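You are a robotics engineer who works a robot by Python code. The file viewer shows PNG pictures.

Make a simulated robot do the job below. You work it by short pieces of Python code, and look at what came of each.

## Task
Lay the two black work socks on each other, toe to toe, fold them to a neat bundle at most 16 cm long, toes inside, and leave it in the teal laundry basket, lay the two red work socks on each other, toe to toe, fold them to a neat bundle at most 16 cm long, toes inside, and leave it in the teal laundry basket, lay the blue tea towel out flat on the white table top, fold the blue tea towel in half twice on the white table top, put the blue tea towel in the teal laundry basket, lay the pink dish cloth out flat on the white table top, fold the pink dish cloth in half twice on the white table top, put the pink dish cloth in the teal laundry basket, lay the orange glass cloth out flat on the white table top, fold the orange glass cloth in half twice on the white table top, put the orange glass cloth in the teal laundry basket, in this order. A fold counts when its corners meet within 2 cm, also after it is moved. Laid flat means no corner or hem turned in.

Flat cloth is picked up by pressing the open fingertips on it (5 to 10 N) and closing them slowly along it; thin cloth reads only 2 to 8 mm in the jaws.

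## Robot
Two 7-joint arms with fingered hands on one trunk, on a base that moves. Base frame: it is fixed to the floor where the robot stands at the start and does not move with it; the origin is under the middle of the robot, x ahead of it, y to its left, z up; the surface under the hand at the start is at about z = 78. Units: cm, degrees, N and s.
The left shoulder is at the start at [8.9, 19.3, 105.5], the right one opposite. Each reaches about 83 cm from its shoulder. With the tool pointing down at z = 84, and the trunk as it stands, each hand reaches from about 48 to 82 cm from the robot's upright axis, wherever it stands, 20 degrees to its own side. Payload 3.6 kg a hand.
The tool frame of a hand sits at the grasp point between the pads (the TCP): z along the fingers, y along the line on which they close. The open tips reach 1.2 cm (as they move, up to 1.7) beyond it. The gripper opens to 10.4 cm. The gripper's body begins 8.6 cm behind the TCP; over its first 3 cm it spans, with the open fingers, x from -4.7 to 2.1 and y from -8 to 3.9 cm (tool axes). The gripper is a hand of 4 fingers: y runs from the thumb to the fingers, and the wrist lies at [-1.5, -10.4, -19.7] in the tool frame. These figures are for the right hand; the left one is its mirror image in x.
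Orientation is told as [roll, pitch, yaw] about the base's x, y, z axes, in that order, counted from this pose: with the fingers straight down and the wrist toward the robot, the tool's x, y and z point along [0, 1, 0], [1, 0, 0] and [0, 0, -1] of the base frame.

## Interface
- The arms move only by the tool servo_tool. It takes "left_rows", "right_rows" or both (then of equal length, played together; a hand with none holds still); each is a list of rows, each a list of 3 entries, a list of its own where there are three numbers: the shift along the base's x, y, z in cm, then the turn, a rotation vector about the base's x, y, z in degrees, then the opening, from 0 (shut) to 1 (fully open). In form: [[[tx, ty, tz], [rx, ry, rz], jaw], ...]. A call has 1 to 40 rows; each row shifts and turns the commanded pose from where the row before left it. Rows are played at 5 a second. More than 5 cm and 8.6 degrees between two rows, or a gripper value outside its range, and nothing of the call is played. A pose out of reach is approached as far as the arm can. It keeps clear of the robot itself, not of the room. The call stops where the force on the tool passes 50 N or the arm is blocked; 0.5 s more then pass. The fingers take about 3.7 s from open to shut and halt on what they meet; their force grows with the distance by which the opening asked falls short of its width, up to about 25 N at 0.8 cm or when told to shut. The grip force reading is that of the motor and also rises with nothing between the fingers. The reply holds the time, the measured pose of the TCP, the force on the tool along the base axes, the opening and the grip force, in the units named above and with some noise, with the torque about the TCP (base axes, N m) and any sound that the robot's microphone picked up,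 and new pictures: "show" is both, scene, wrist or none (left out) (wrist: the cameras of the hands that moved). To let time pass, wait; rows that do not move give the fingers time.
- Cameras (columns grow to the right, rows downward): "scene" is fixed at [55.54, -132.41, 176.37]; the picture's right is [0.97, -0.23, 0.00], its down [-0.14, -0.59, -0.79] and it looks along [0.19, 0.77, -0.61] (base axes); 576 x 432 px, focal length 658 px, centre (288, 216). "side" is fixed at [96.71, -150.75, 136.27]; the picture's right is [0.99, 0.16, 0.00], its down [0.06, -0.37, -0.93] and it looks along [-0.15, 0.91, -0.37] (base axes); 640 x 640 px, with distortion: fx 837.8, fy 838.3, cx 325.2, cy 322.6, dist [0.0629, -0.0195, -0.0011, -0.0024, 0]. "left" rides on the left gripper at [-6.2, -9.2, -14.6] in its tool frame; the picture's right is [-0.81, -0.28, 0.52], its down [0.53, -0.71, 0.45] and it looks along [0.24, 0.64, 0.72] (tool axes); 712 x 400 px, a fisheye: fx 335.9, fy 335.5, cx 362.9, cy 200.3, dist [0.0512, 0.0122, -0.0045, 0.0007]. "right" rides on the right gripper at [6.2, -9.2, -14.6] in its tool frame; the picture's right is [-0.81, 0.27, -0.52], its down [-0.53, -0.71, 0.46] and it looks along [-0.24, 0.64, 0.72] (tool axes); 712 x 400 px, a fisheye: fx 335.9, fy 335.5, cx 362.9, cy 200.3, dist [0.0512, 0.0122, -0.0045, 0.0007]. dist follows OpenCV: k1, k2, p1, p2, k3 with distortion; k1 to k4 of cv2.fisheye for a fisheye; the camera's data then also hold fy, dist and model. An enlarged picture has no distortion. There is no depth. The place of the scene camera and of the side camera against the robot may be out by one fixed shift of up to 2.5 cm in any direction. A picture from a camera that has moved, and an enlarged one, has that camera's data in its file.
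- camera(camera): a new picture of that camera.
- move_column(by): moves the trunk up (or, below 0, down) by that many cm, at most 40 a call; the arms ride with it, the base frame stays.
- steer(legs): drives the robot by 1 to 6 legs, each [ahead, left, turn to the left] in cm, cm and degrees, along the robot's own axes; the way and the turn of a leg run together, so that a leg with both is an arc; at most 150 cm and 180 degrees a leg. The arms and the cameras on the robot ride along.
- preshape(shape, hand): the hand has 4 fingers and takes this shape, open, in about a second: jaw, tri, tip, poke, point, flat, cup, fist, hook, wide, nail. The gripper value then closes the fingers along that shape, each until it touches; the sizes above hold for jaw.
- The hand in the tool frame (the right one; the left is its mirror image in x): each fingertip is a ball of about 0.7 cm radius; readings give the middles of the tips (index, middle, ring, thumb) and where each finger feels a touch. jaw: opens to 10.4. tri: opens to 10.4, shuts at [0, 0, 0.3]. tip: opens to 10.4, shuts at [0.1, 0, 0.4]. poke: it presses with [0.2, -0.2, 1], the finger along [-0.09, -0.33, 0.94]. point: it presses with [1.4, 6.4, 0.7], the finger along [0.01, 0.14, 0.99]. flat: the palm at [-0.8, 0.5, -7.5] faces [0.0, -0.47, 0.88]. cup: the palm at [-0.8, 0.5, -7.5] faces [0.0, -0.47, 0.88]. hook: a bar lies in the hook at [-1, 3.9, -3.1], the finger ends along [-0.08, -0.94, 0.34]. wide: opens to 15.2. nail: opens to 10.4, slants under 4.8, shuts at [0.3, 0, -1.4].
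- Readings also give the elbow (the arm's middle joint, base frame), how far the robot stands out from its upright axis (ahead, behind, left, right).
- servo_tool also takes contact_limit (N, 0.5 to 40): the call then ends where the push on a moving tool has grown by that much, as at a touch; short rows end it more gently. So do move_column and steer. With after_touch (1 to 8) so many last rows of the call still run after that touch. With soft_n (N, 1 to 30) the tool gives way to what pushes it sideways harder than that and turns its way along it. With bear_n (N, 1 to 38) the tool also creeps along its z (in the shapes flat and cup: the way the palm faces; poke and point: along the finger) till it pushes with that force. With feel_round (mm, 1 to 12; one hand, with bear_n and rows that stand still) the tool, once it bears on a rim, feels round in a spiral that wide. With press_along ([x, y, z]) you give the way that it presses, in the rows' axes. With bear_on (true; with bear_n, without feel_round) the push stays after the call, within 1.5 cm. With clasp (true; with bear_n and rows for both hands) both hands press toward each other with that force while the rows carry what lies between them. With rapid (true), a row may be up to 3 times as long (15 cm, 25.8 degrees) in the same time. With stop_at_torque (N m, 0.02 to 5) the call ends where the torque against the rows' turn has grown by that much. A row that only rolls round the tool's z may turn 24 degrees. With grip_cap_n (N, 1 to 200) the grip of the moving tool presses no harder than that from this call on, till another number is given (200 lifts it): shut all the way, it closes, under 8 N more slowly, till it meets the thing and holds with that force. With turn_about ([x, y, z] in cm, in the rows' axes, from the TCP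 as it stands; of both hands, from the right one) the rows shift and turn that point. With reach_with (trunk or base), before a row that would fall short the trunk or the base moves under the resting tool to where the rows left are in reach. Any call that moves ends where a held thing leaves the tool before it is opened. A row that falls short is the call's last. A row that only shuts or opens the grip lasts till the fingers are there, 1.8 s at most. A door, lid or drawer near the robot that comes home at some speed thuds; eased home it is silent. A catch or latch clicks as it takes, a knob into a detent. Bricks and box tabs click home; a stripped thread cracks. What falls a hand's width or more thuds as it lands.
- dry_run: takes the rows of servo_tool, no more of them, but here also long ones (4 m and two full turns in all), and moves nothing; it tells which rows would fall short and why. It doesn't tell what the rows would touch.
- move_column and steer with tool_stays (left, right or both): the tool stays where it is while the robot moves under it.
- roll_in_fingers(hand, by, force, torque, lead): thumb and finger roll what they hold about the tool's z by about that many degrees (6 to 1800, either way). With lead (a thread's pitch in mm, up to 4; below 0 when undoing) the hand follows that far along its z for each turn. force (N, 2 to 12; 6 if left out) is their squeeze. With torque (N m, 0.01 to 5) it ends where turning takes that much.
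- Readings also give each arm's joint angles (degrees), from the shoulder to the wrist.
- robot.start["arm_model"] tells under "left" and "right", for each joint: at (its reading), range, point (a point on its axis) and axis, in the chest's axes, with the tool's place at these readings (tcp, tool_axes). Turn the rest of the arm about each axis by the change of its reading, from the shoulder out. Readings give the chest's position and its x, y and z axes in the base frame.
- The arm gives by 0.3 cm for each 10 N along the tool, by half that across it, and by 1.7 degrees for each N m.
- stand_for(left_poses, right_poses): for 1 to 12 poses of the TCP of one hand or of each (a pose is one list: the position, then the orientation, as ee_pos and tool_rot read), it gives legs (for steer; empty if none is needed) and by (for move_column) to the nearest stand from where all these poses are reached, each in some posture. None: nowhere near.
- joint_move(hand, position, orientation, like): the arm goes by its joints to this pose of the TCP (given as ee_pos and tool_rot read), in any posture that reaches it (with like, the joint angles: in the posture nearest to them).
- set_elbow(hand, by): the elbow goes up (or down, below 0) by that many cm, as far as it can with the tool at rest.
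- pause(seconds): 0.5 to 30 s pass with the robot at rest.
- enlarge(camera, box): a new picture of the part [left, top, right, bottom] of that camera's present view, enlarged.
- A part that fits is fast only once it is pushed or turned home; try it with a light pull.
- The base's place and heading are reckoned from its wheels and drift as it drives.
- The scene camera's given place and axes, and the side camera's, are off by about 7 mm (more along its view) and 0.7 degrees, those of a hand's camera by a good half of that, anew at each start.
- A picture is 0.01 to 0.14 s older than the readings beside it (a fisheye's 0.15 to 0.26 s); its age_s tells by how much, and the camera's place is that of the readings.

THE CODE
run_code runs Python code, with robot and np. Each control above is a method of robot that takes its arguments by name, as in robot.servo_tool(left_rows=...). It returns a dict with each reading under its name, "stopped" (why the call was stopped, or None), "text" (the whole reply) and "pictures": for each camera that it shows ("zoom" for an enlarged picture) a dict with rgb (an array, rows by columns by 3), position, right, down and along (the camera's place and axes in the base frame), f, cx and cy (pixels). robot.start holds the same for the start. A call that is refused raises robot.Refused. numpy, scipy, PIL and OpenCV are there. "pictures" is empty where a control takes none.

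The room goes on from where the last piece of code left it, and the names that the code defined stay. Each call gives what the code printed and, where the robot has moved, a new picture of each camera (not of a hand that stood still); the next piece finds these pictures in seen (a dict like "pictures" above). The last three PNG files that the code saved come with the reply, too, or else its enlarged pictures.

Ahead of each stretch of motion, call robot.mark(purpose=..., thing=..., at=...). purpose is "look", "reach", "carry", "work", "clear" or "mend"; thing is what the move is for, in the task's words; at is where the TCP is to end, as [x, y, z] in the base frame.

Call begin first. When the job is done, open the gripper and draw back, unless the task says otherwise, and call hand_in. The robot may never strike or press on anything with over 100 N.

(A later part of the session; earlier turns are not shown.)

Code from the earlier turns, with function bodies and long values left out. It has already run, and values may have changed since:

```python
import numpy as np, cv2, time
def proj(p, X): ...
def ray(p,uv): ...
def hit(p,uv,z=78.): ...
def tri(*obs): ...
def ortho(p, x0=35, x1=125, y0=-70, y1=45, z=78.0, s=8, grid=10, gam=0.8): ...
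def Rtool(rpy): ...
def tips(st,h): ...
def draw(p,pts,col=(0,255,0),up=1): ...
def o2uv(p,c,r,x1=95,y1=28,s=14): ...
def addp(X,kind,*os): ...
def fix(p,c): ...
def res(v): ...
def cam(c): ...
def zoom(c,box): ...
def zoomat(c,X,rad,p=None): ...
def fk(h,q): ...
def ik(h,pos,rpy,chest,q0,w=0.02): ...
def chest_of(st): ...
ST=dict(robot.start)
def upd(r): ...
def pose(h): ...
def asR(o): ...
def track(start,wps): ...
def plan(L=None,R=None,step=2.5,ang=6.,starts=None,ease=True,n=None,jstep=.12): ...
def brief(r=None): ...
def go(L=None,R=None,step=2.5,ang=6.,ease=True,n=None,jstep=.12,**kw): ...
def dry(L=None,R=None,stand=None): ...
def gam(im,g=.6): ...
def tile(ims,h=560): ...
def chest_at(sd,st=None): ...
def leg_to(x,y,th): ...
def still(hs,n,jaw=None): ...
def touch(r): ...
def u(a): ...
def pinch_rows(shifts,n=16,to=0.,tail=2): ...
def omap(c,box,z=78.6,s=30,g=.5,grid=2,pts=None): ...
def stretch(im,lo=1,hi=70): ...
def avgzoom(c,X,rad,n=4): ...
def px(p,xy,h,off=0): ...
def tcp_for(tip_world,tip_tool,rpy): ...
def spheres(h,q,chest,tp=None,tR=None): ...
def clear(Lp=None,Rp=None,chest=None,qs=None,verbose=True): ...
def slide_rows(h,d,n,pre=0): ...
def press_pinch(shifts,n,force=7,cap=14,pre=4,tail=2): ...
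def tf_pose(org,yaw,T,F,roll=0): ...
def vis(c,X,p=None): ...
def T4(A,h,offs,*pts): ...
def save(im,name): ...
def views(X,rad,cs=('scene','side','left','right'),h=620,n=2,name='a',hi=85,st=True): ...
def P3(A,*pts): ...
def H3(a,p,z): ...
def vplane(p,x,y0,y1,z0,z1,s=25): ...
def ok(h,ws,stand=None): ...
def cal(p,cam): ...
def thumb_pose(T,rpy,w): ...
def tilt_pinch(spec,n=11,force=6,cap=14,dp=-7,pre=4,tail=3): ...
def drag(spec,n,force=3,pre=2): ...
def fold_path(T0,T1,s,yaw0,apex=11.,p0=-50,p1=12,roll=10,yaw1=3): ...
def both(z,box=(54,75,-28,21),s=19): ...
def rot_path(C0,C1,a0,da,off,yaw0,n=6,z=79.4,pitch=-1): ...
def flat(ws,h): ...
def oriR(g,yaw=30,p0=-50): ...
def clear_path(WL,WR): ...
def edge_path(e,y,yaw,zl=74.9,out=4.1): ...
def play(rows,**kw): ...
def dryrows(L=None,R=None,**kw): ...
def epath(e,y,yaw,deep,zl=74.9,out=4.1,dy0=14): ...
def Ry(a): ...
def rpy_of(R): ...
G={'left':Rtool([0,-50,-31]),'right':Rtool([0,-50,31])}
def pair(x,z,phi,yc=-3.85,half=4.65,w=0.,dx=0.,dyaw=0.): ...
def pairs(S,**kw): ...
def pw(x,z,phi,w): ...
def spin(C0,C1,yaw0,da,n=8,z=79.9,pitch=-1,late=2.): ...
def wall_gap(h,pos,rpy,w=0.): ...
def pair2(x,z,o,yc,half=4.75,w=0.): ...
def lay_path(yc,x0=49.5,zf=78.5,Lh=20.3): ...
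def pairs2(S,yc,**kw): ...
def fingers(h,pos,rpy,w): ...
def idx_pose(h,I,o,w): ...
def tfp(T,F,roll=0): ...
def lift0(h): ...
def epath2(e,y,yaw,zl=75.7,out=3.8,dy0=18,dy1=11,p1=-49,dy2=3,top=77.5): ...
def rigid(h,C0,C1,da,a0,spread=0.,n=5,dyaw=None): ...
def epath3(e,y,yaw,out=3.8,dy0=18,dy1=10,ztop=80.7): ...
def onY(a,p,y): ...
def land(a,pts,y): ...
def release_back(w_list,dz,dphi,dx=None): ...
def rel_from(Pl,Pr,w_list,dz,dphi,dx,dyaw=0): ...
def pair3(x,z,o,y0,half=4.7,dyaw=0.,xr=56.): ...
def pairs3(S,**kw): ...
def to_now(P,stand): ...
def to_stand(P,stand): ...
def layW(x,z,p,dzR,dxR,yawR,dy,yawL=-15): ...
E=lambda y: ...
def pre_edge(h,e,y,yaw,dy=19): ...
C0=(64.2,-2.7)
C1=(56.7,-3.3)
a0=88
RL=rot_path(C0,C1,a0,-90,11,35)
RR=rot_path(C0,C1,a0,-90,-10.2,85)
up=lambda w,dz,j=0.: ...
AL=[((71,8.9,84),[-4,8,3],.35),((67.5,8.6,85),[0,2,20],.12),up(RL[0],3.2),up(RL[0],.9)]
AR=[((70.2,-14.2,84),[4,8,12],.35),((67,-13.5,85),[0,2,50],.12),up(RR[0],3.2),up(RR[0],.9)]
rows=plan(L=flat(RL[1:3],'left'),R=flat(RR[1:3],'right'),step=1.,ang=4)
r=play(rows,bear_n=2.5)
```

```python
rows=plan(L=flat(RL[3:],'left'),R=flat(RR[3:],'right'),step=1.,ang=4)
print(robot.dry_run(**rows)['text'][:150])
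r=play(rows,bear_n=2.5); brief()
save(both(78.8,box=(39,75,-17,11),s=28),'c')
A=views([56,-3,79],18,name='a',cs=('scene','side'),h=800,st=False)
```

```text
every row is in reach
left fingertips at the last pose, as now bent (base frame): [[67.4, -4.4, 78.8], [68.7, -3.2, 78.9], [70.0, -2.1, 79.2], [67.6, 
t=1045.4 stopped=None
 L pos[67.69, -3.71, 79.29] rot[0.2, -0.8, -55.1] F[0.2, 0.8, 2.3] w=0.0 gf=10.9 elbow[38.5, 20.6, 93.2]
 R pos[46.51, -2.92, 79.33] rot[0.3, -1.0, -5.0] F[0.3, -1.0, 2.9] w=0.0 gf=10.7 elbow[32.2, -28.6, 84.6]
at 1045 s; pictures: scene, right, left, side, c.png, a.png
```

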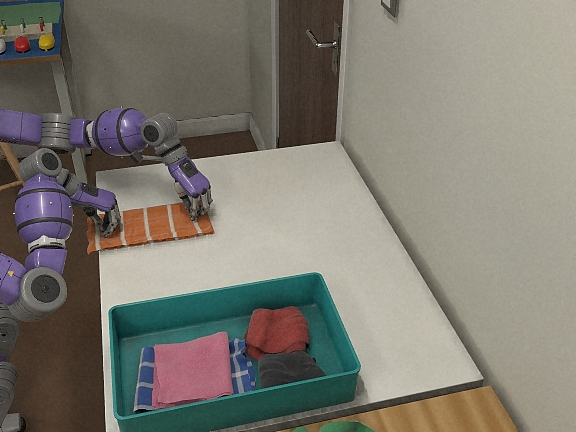

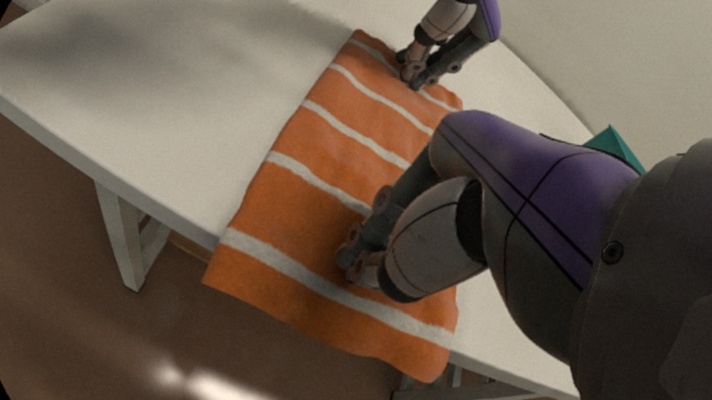

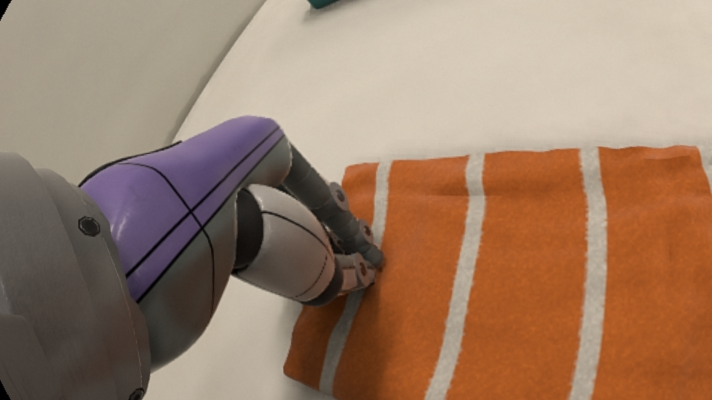

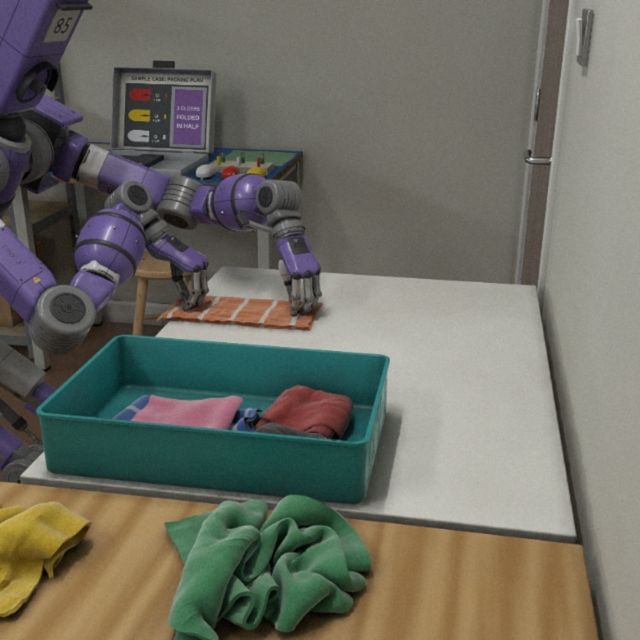

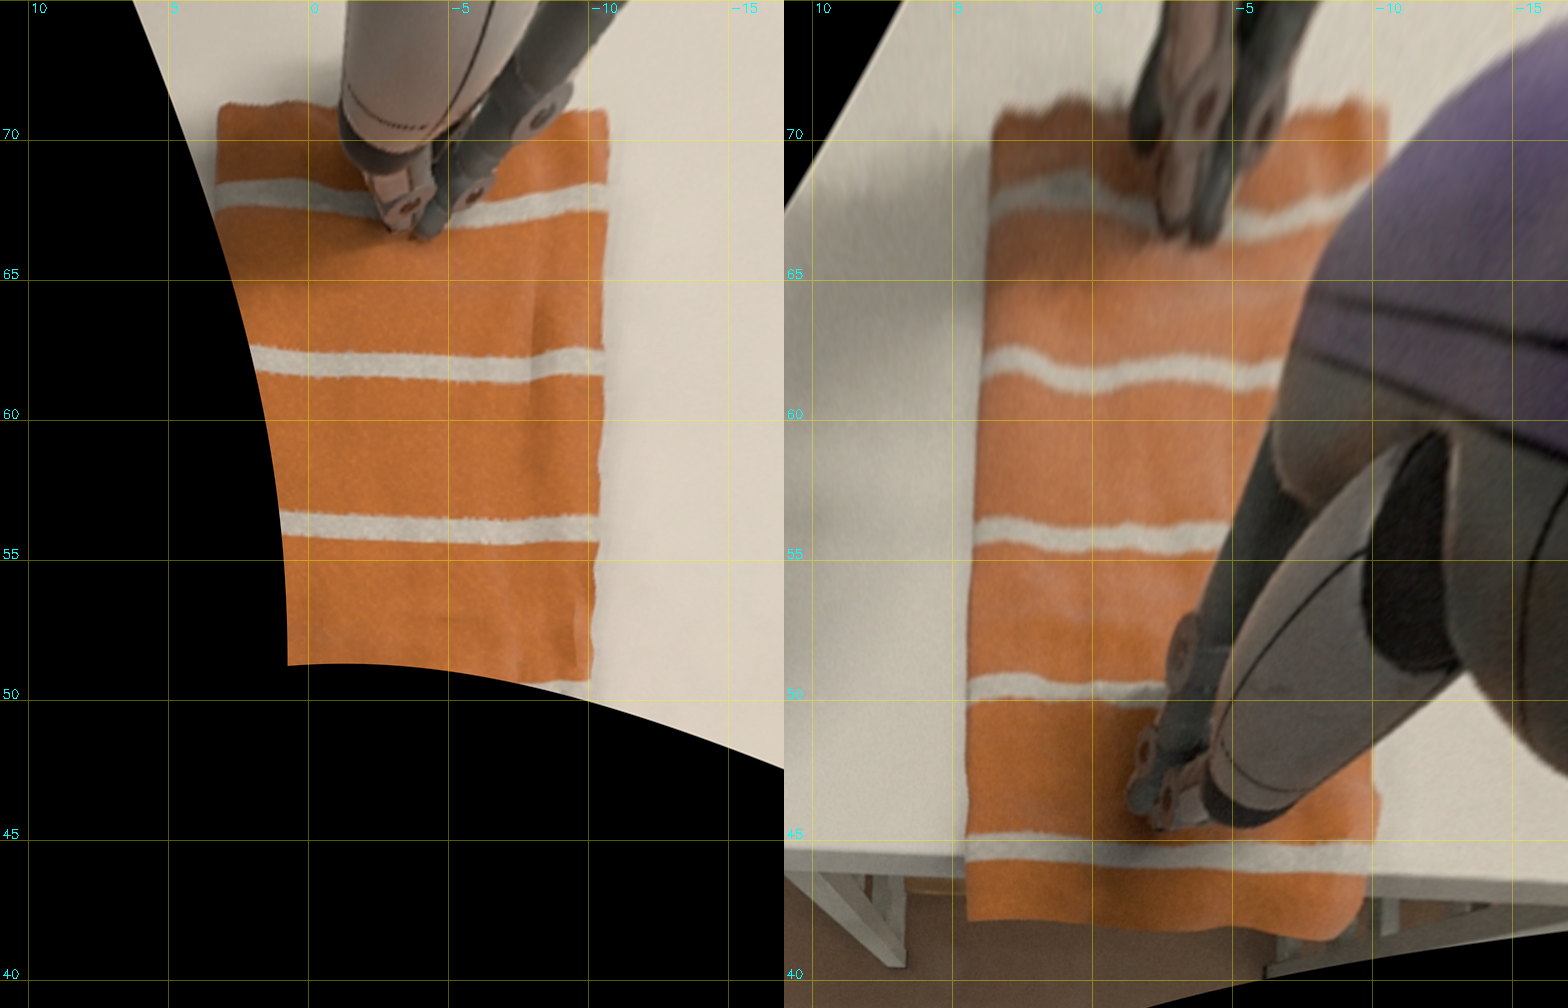

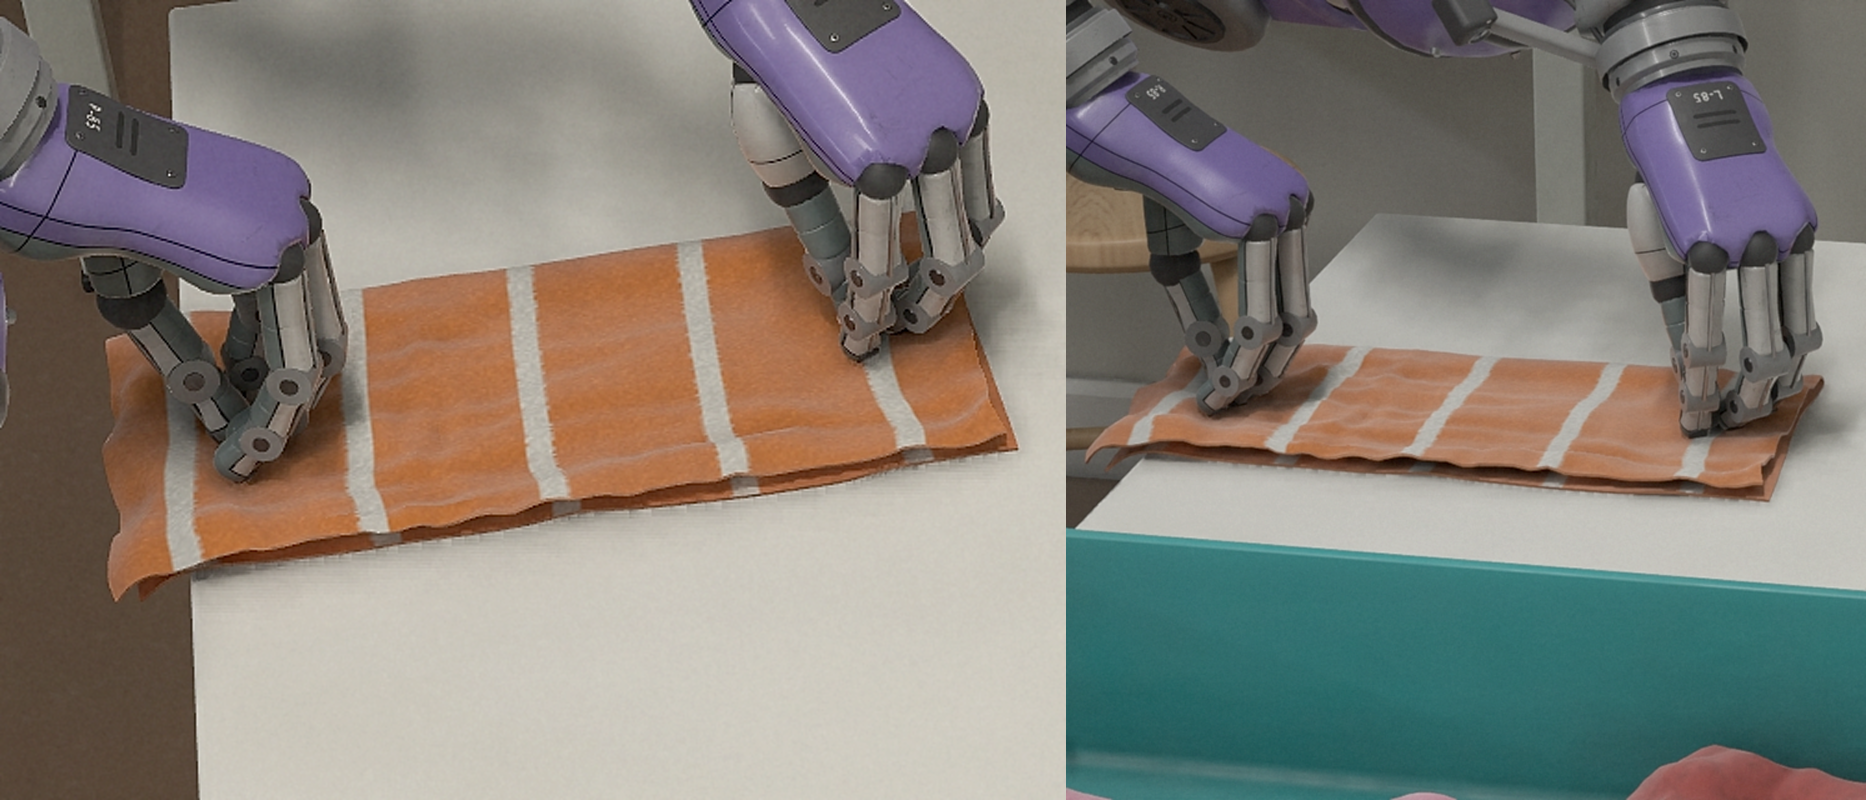

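```python
print({h:np.round(rpy_of(G[h]),1) for h in G})
yc=-2.8; yL,yR=yc+4.7,yc-4.7; eL,eR=E(yL),E(yR)
def npath(e,y,yaw,out,dy0=18,dy1=11,ztop=80.7):
    P=epath3(e,y,yaw,out=out,dy0=dy0,dy1=dy1,ztop=ztop); s=np.sign(yaw)
    for i,d in ((0,1.2),(1,.9),(2,.3)): P[i]=(P[i][0]+[0,-s*d,0],P[i][1],P[i][2])
    return P
pl=np.array(ST['left_ee_pos']); pr=np.array(ST['right_ee_pos'])
WL=[(pl+[0,0,2.2],[0,-1,-55],0.),((60,2,86),[0,-4,-52],.1),((48,6.5,85),[0,-20,-48],.3)]+npath(eL,yL,-31,4.0)
WR=[(pr+[.3,-.3,2.2],[0,-1,-1],0.),((49.5,-10,85.5),[0,-4,20],.1),((47.3,-12,85),[0,-20,46],.3)]+npath(eR,yR,31,4.4,19,12)
print(dryrows(L=WL[:7],R=WR[:7],step=2.2,ang=6.5,jstep=.055)); print(dryrows(L=WL,R=WR,step=2.2,ang=6.5,jstep=.07)); clear_path(WL,WR)
```

```text
{'left': array([  0., -50., -31.]), 'right': array([  0., -50.,  31.])}
N=23 every row is in reach
N=26 every row is in reach
(6.2, 'cam', 'knuckle') (7.0, 'fingers', 'fingers') (9.2, 'fingers', 'fingers') (3.4, 'fingers', 'fingers') (3.1, 'fingers', 'fingers') (2.6, 'fingers', 'fingers') (2.4, 'fingers', 'fingers') (2.2, 'fingers', 'fingers') (2.5, 'fingers', 'fingers') (3.0, 'fingers', 'fingers') (3.2, 'fingers', 'fingers')
at 1045 s; pictures: scene, side
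```

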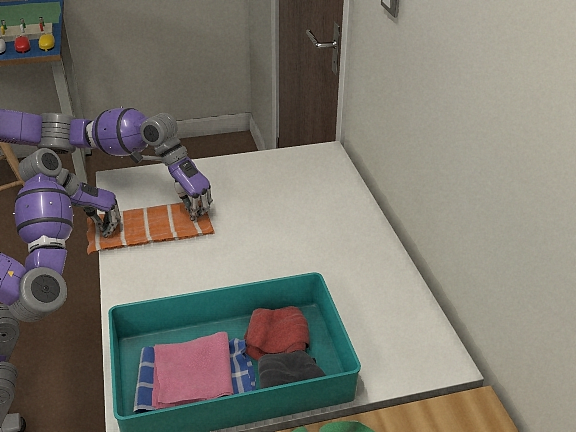

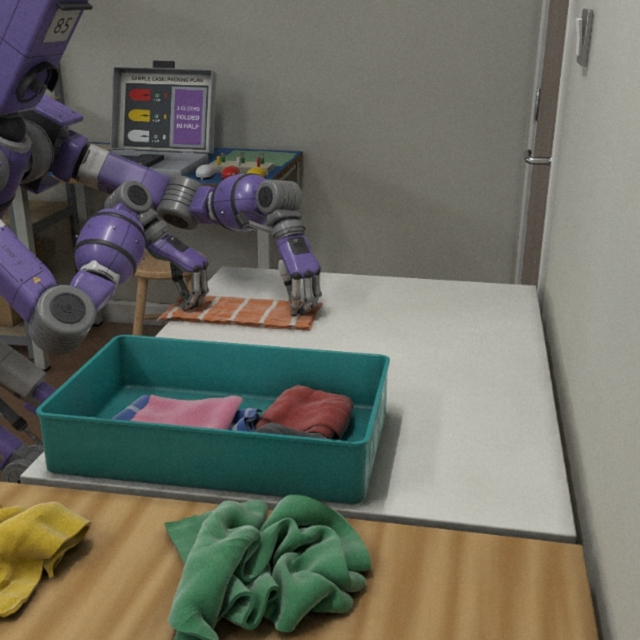

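```python
robot.mark(purpose='reach',thing='orange glass cloth',at=[44,-2.8,78.8])
r=go(L=WL[:4],R=WR[:4],step=2.2,ang=6.5,jstep=.055); touch(r)
B=views([43.5,-2.8,78],9,name='b',cs=('left','right'),h=900,st=False)
A=views([43.5,-8,78],5,name='a',cs=('scene','side'),h=700,st=False)
```

```text
t=1049.4 stopped=None
 L pos[41.9, 2.45, 80.57] rot[-0.1, -41.0, -48.8] F[0.1, 0.4, 0.1] w=4.68 gf=0.1 elbow[9.4, 39.8, 84.9]
 R pos[41.25, -8.06, 80.61] rot[-0.2, -40.9, 50.1] F[-1.5, -1.6, 0.8] w=4.77 gf=0.1 elbow[11.8, -48.2, 88.2]
   left_fingertips: [[-0.63, 3.08, 0.4], [1.12, 3.09, 0.41], [2.8, 3.18, -0.02], [0.03, -3.15, 0.31]]
   right_fingertips: [[0.58, 3.04, 0.32], [-1.11, 3.05, 0.4], [-2.74, 3.21, -0.03], [-0.02, -3.19, 0.34]]
at 1049 s; pictures: scene, right, left, side, b.png, a.png
```

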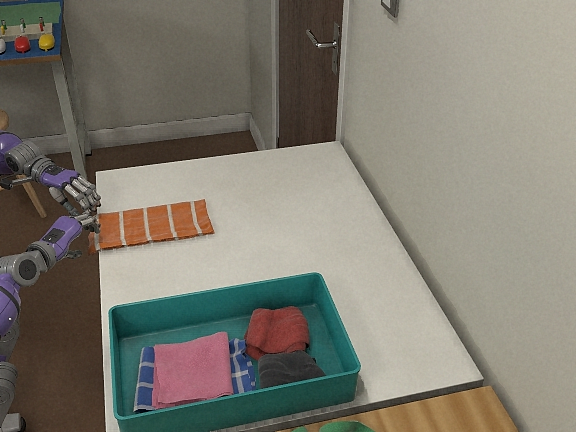

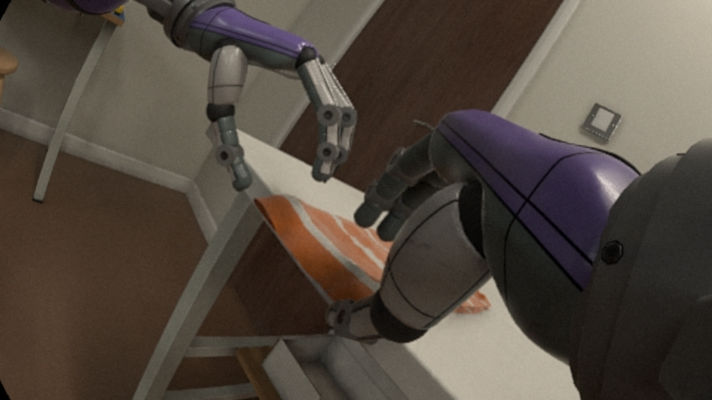

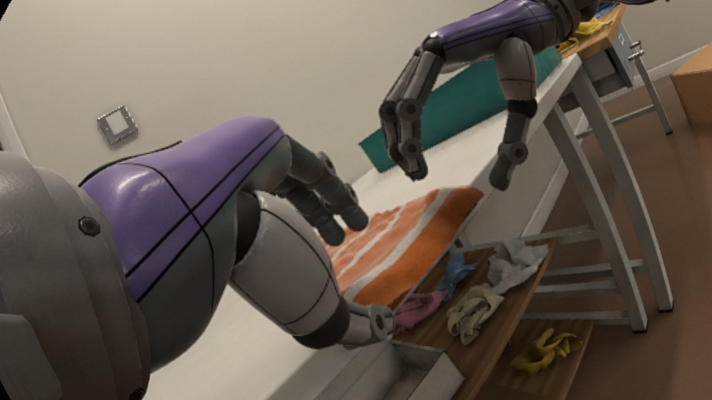

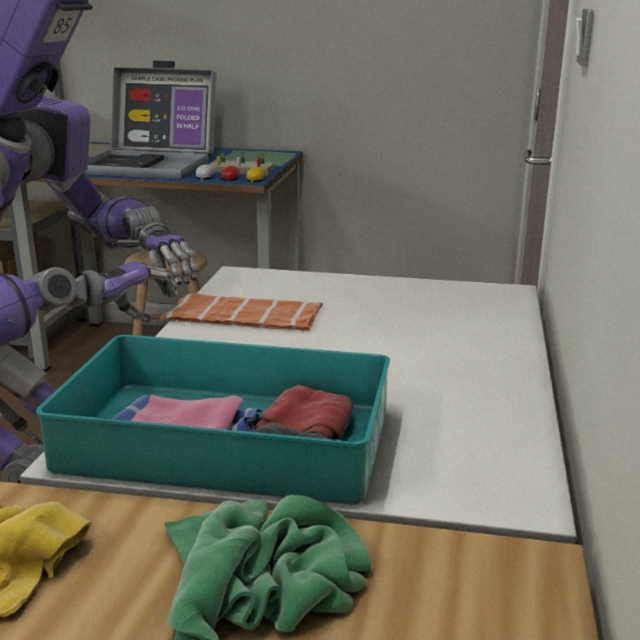

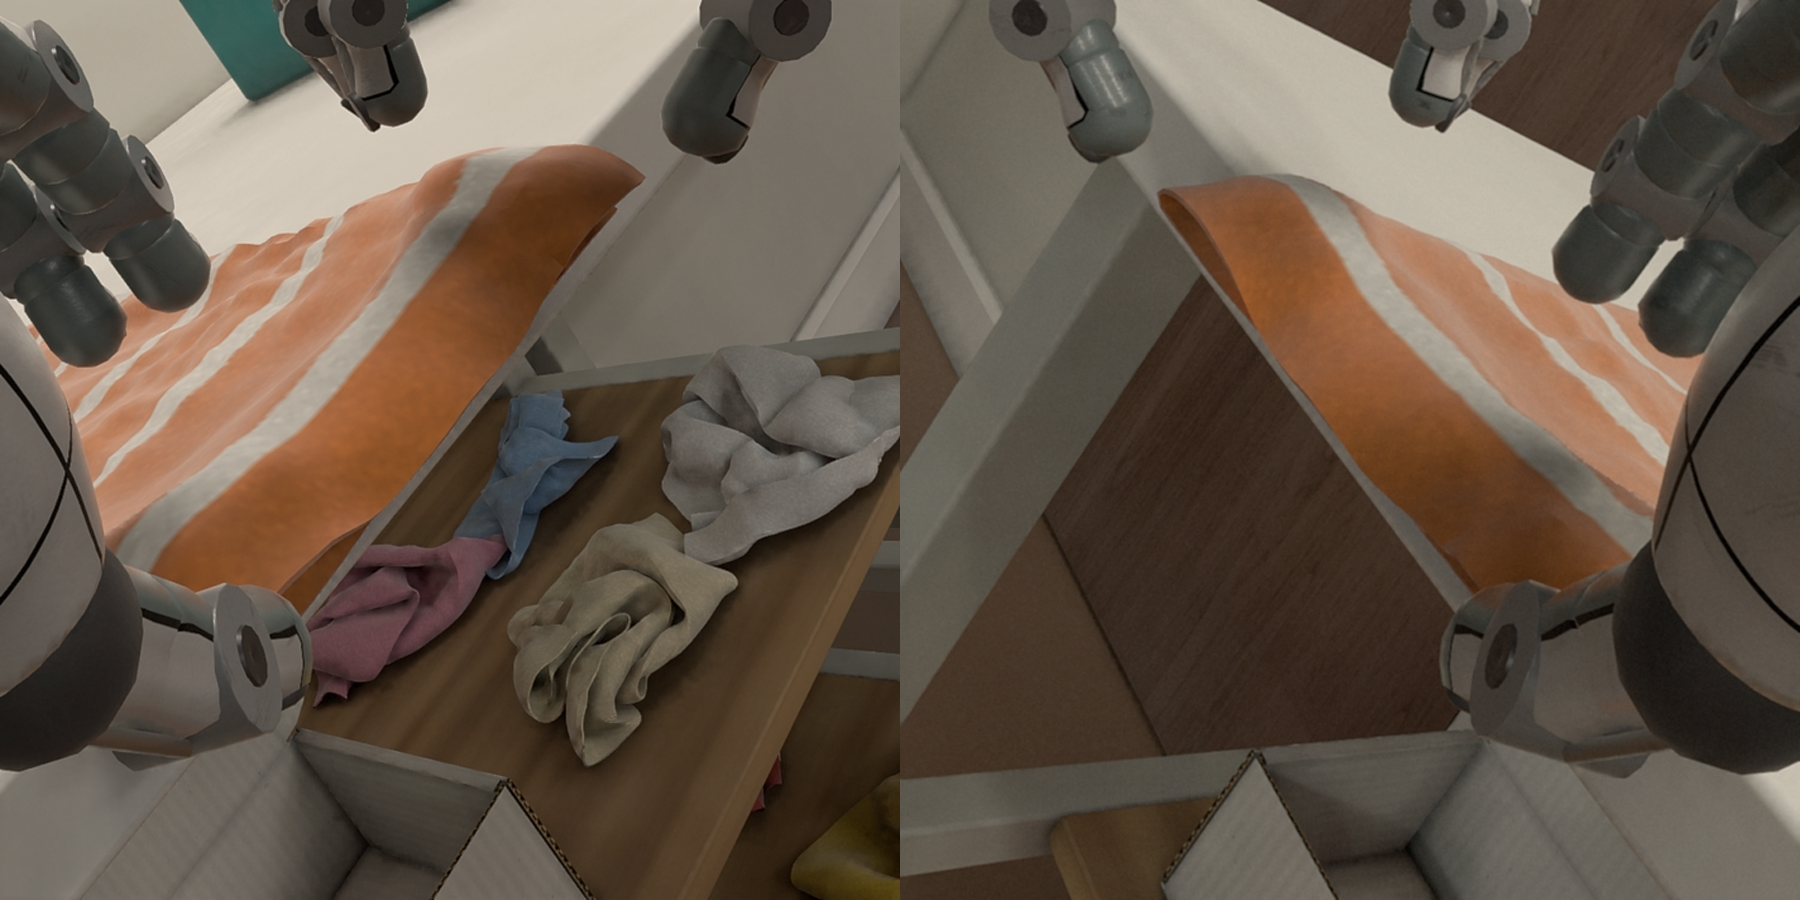

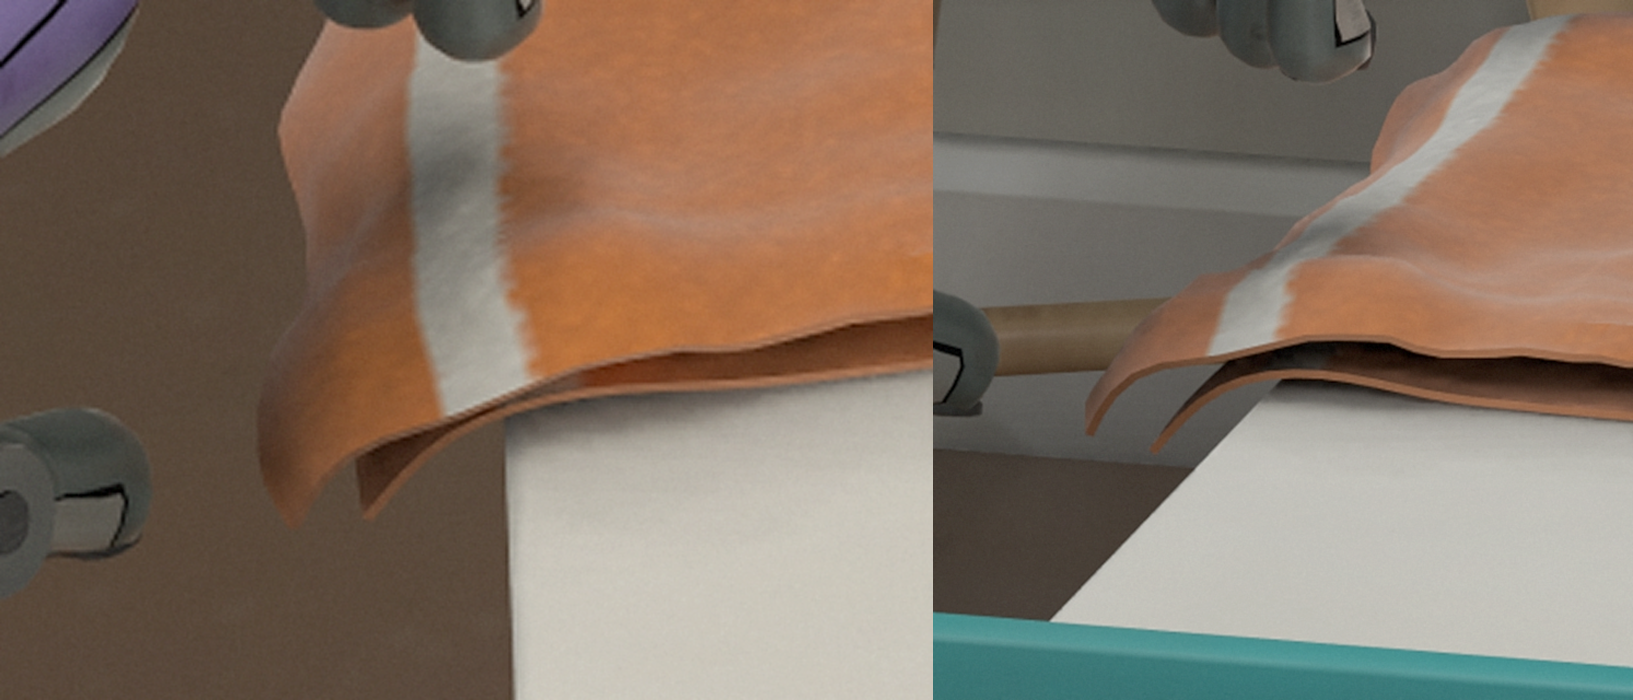

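```python
r=go(L=WL[4:7],R=WR[4:7],step=1.4,ang=6,jstep=.055)
r=go(L=WL[7:],R=WR[7:],step=.8,ang=6,jstep=.055,ease=False); touch(r)
B=views([43.5,-2.8,78],8,name='b',cs=('left','right'),h=900,st=False)
A=views([43.5,-8,78],5,name='a',cs=('scene','side'),h=700,st=False)
```

```text
t=1051.5 stopped=None
 L pos[46.9, 0.63, 77.57] rot[-0.3, -52.0, -31.3] F[0.2, 0.3, -0.2] w=7.04 gf=0.0 elbow[3.9, 27.1, 76.9]
 R pos[46.52, -6.24, 77.55] rot[0.2, -52.0, 30.9] F[-3.1, -1.8, 1.6] w=6.89 gf=0.1 elbow[4.7, -34.9, 77.4]
t=1053.2 stopped=None
 L pos[44.87, 1.14, 79.79] rot[0.2, -51.9, -30.9] F[0.3, 0.2, -0.3] w=4.18 gf=0.0 elbow[1.8, 26.8, 77.3]
 R pos[44.59, -6.66, 79.73] rot[0.2, -52.0, 30.9] F[-3.0, -1.8, 1.8] w=4.36 gf=0.1 elbow[3.3, -35.6, 78.0]
   left_fingertips: [[-0.59, 2.77, 0.38], [1.13, 2.79, 0.38], [2.6, 2.74, -0.03], [-0.06, -2.84, 0.27]]
   right_fingertips: [[0.65, 2.82, 0.39], [-1.18, 2.88, 0.34], [-2.79, 2.88, -0.01], [-0.03, -2.87, 0.23]]
at 1053 s; pictures: scene, right, left, side, b.png, a.png
```

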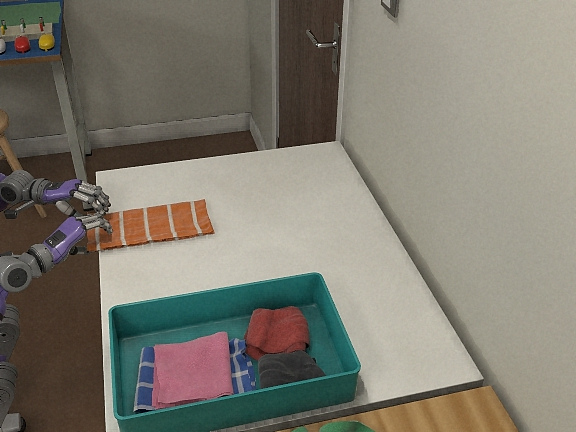

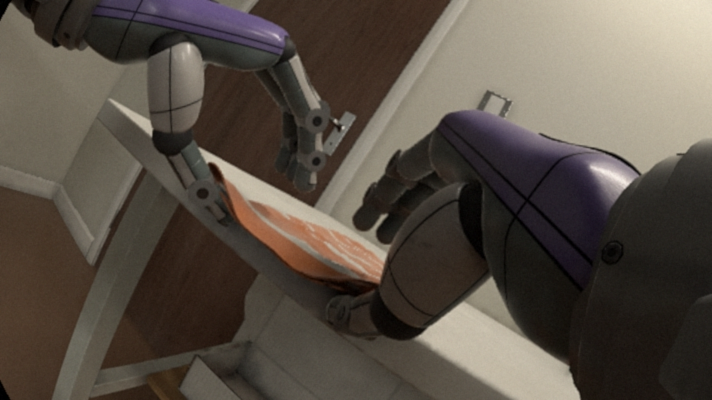

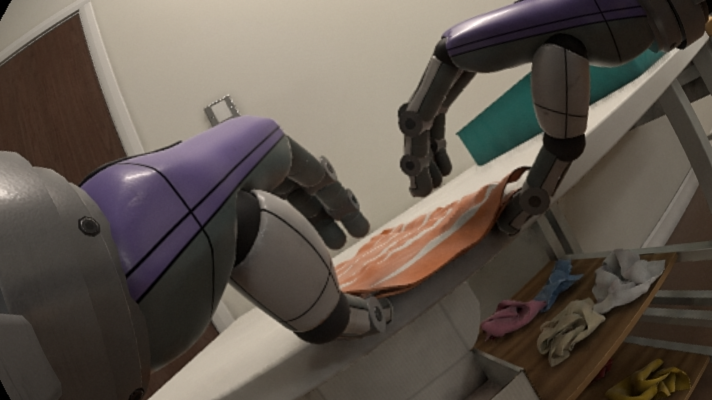

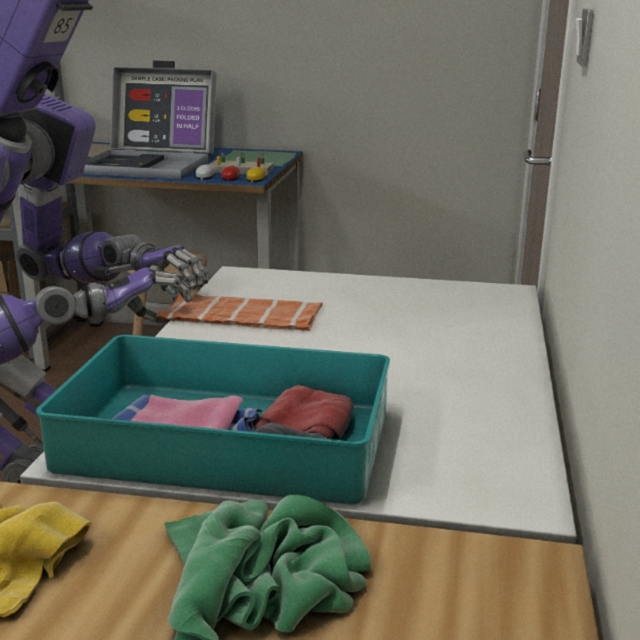

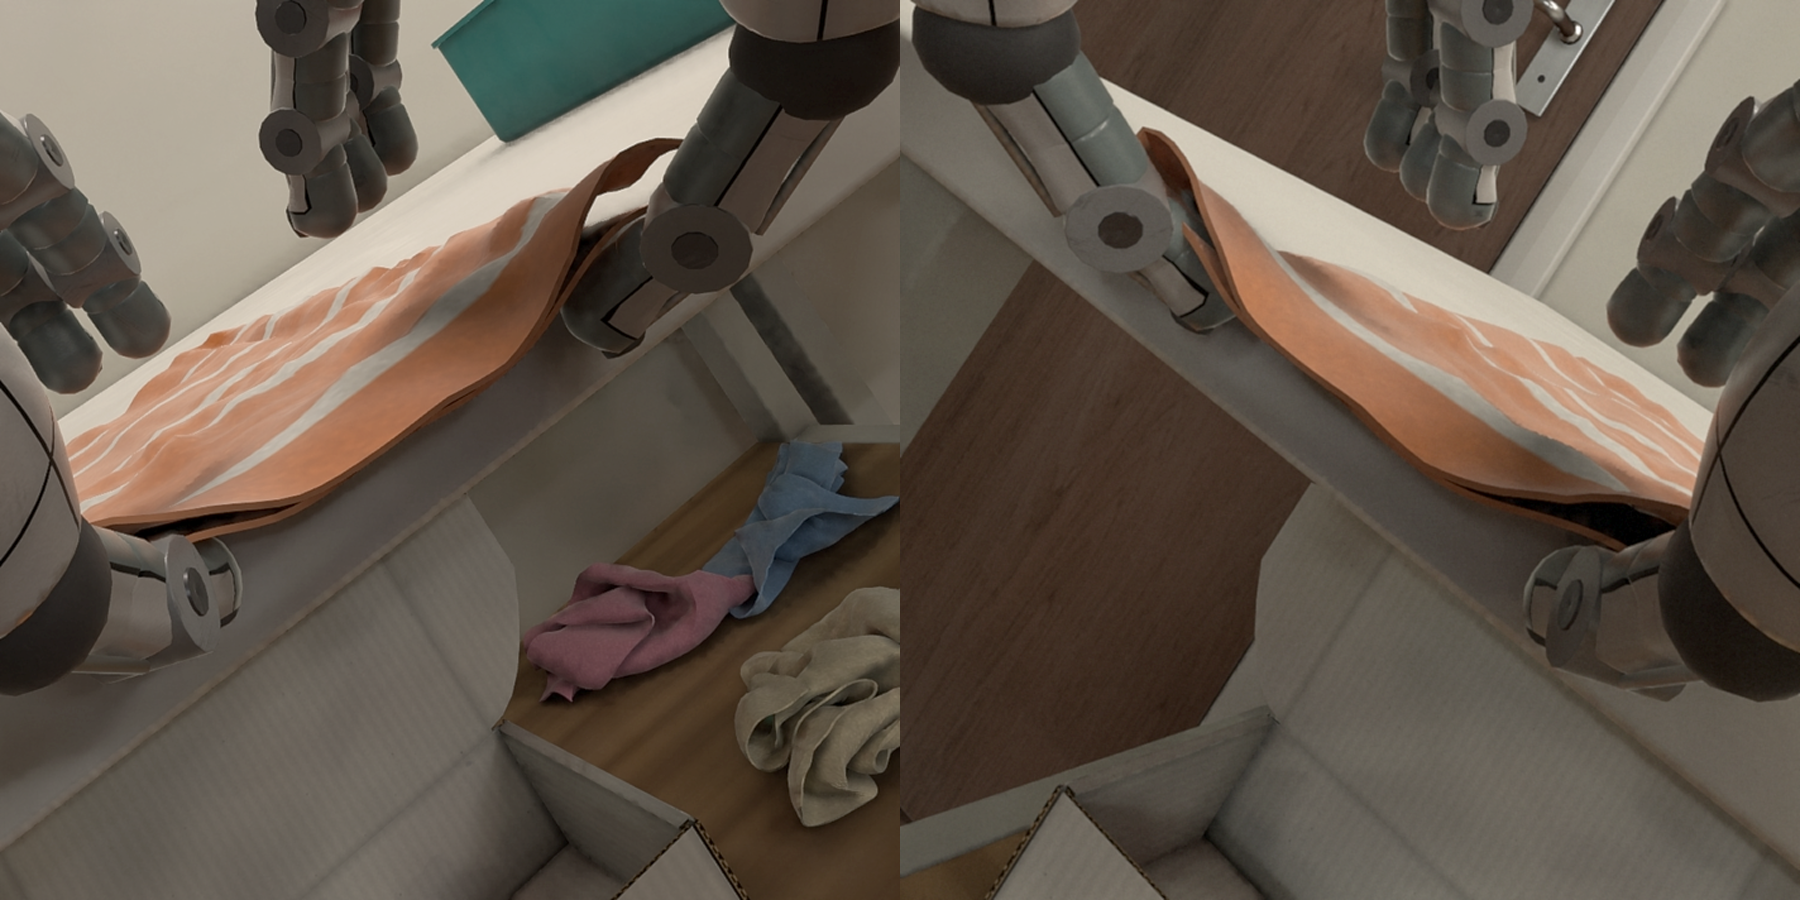

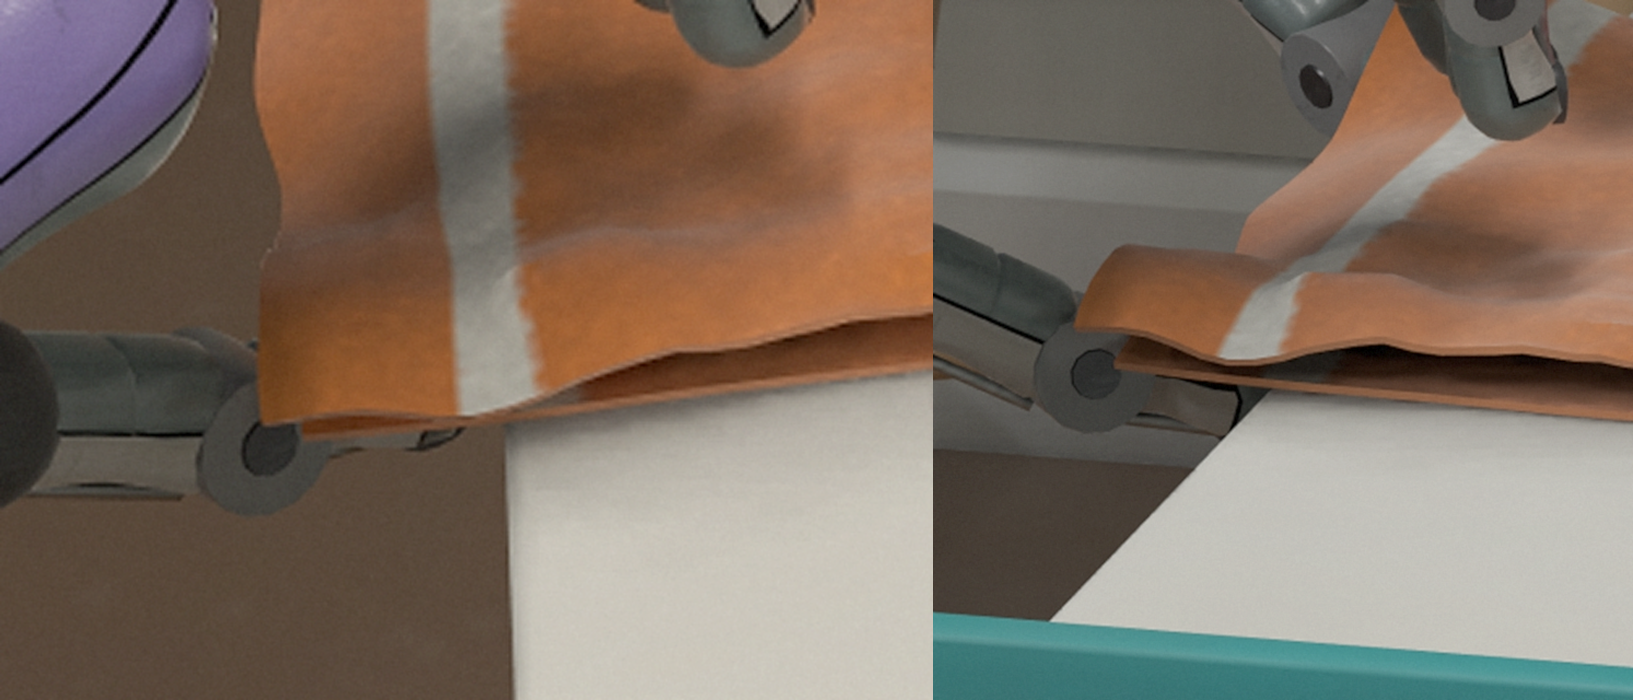

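```python
CL=[thumb_pose((eL-1,yL,78.1),[0,-51,-31],2.2),thumb_pose((eL-.9,yL,78.6),[0,-50,-31],0.)]
CR=[thumb_pose((eR-1,yR,78.1),[0,-51,31],2.2),thumb_pose((eR-.9,yR,78.6),[0,-50,31],0.)]
rows=plan(L=CL,R=CR,jstep=.05,ease=False)
for h in rows: rows[h]+=[[[0,0,0],[0,0,0],0.]]*3
d=robot.dry_run(**rows)['text']; print(d[:22])
if 'every row' in d:
    r=play(rows,grip_cap_n=11); brief(); touch(r)
    B=views([43.5,-2.8,79],8,name='b',cs=('left','right'),h=900,st=False)
    A=views([43.5,-8,79],5,name='a',cs=('scene','side'),h=700,st=False)
```

```text
every row is in reach

t=1056.1 stopped=None
 L pos[43.87, 1.7, 79.36] rot[0.3, -50.4, -31.4] F[0.2, 0.2, -0.2] w=0.0 gf=11.5 elbow[1.0, 27.7, 77.9]
 R pos[43.52, -7.36, 79.45] rot[0.1, -50.0, 31.1] F[-2.7, -1.6, 1.8] w=0.0 gf=10.5 elbow[2.5, -36.5, 78.7]
   left_fingertips: [[-0.71, 0.52, 0.52], [1.15, 0.3, 0.38], [2.75, -0.05, 0.03], [0.01, -1.06, 0.38]]
   right_fingertips: [[0.67, 0.29, 0.56], [-1.13, 0.54, 0.47], [-2.81, 0.06, 0.02], [0.0, -0.89, 0.38]]
at 1056 s; pictures: scene, right, left, side, b.png, a.png
```

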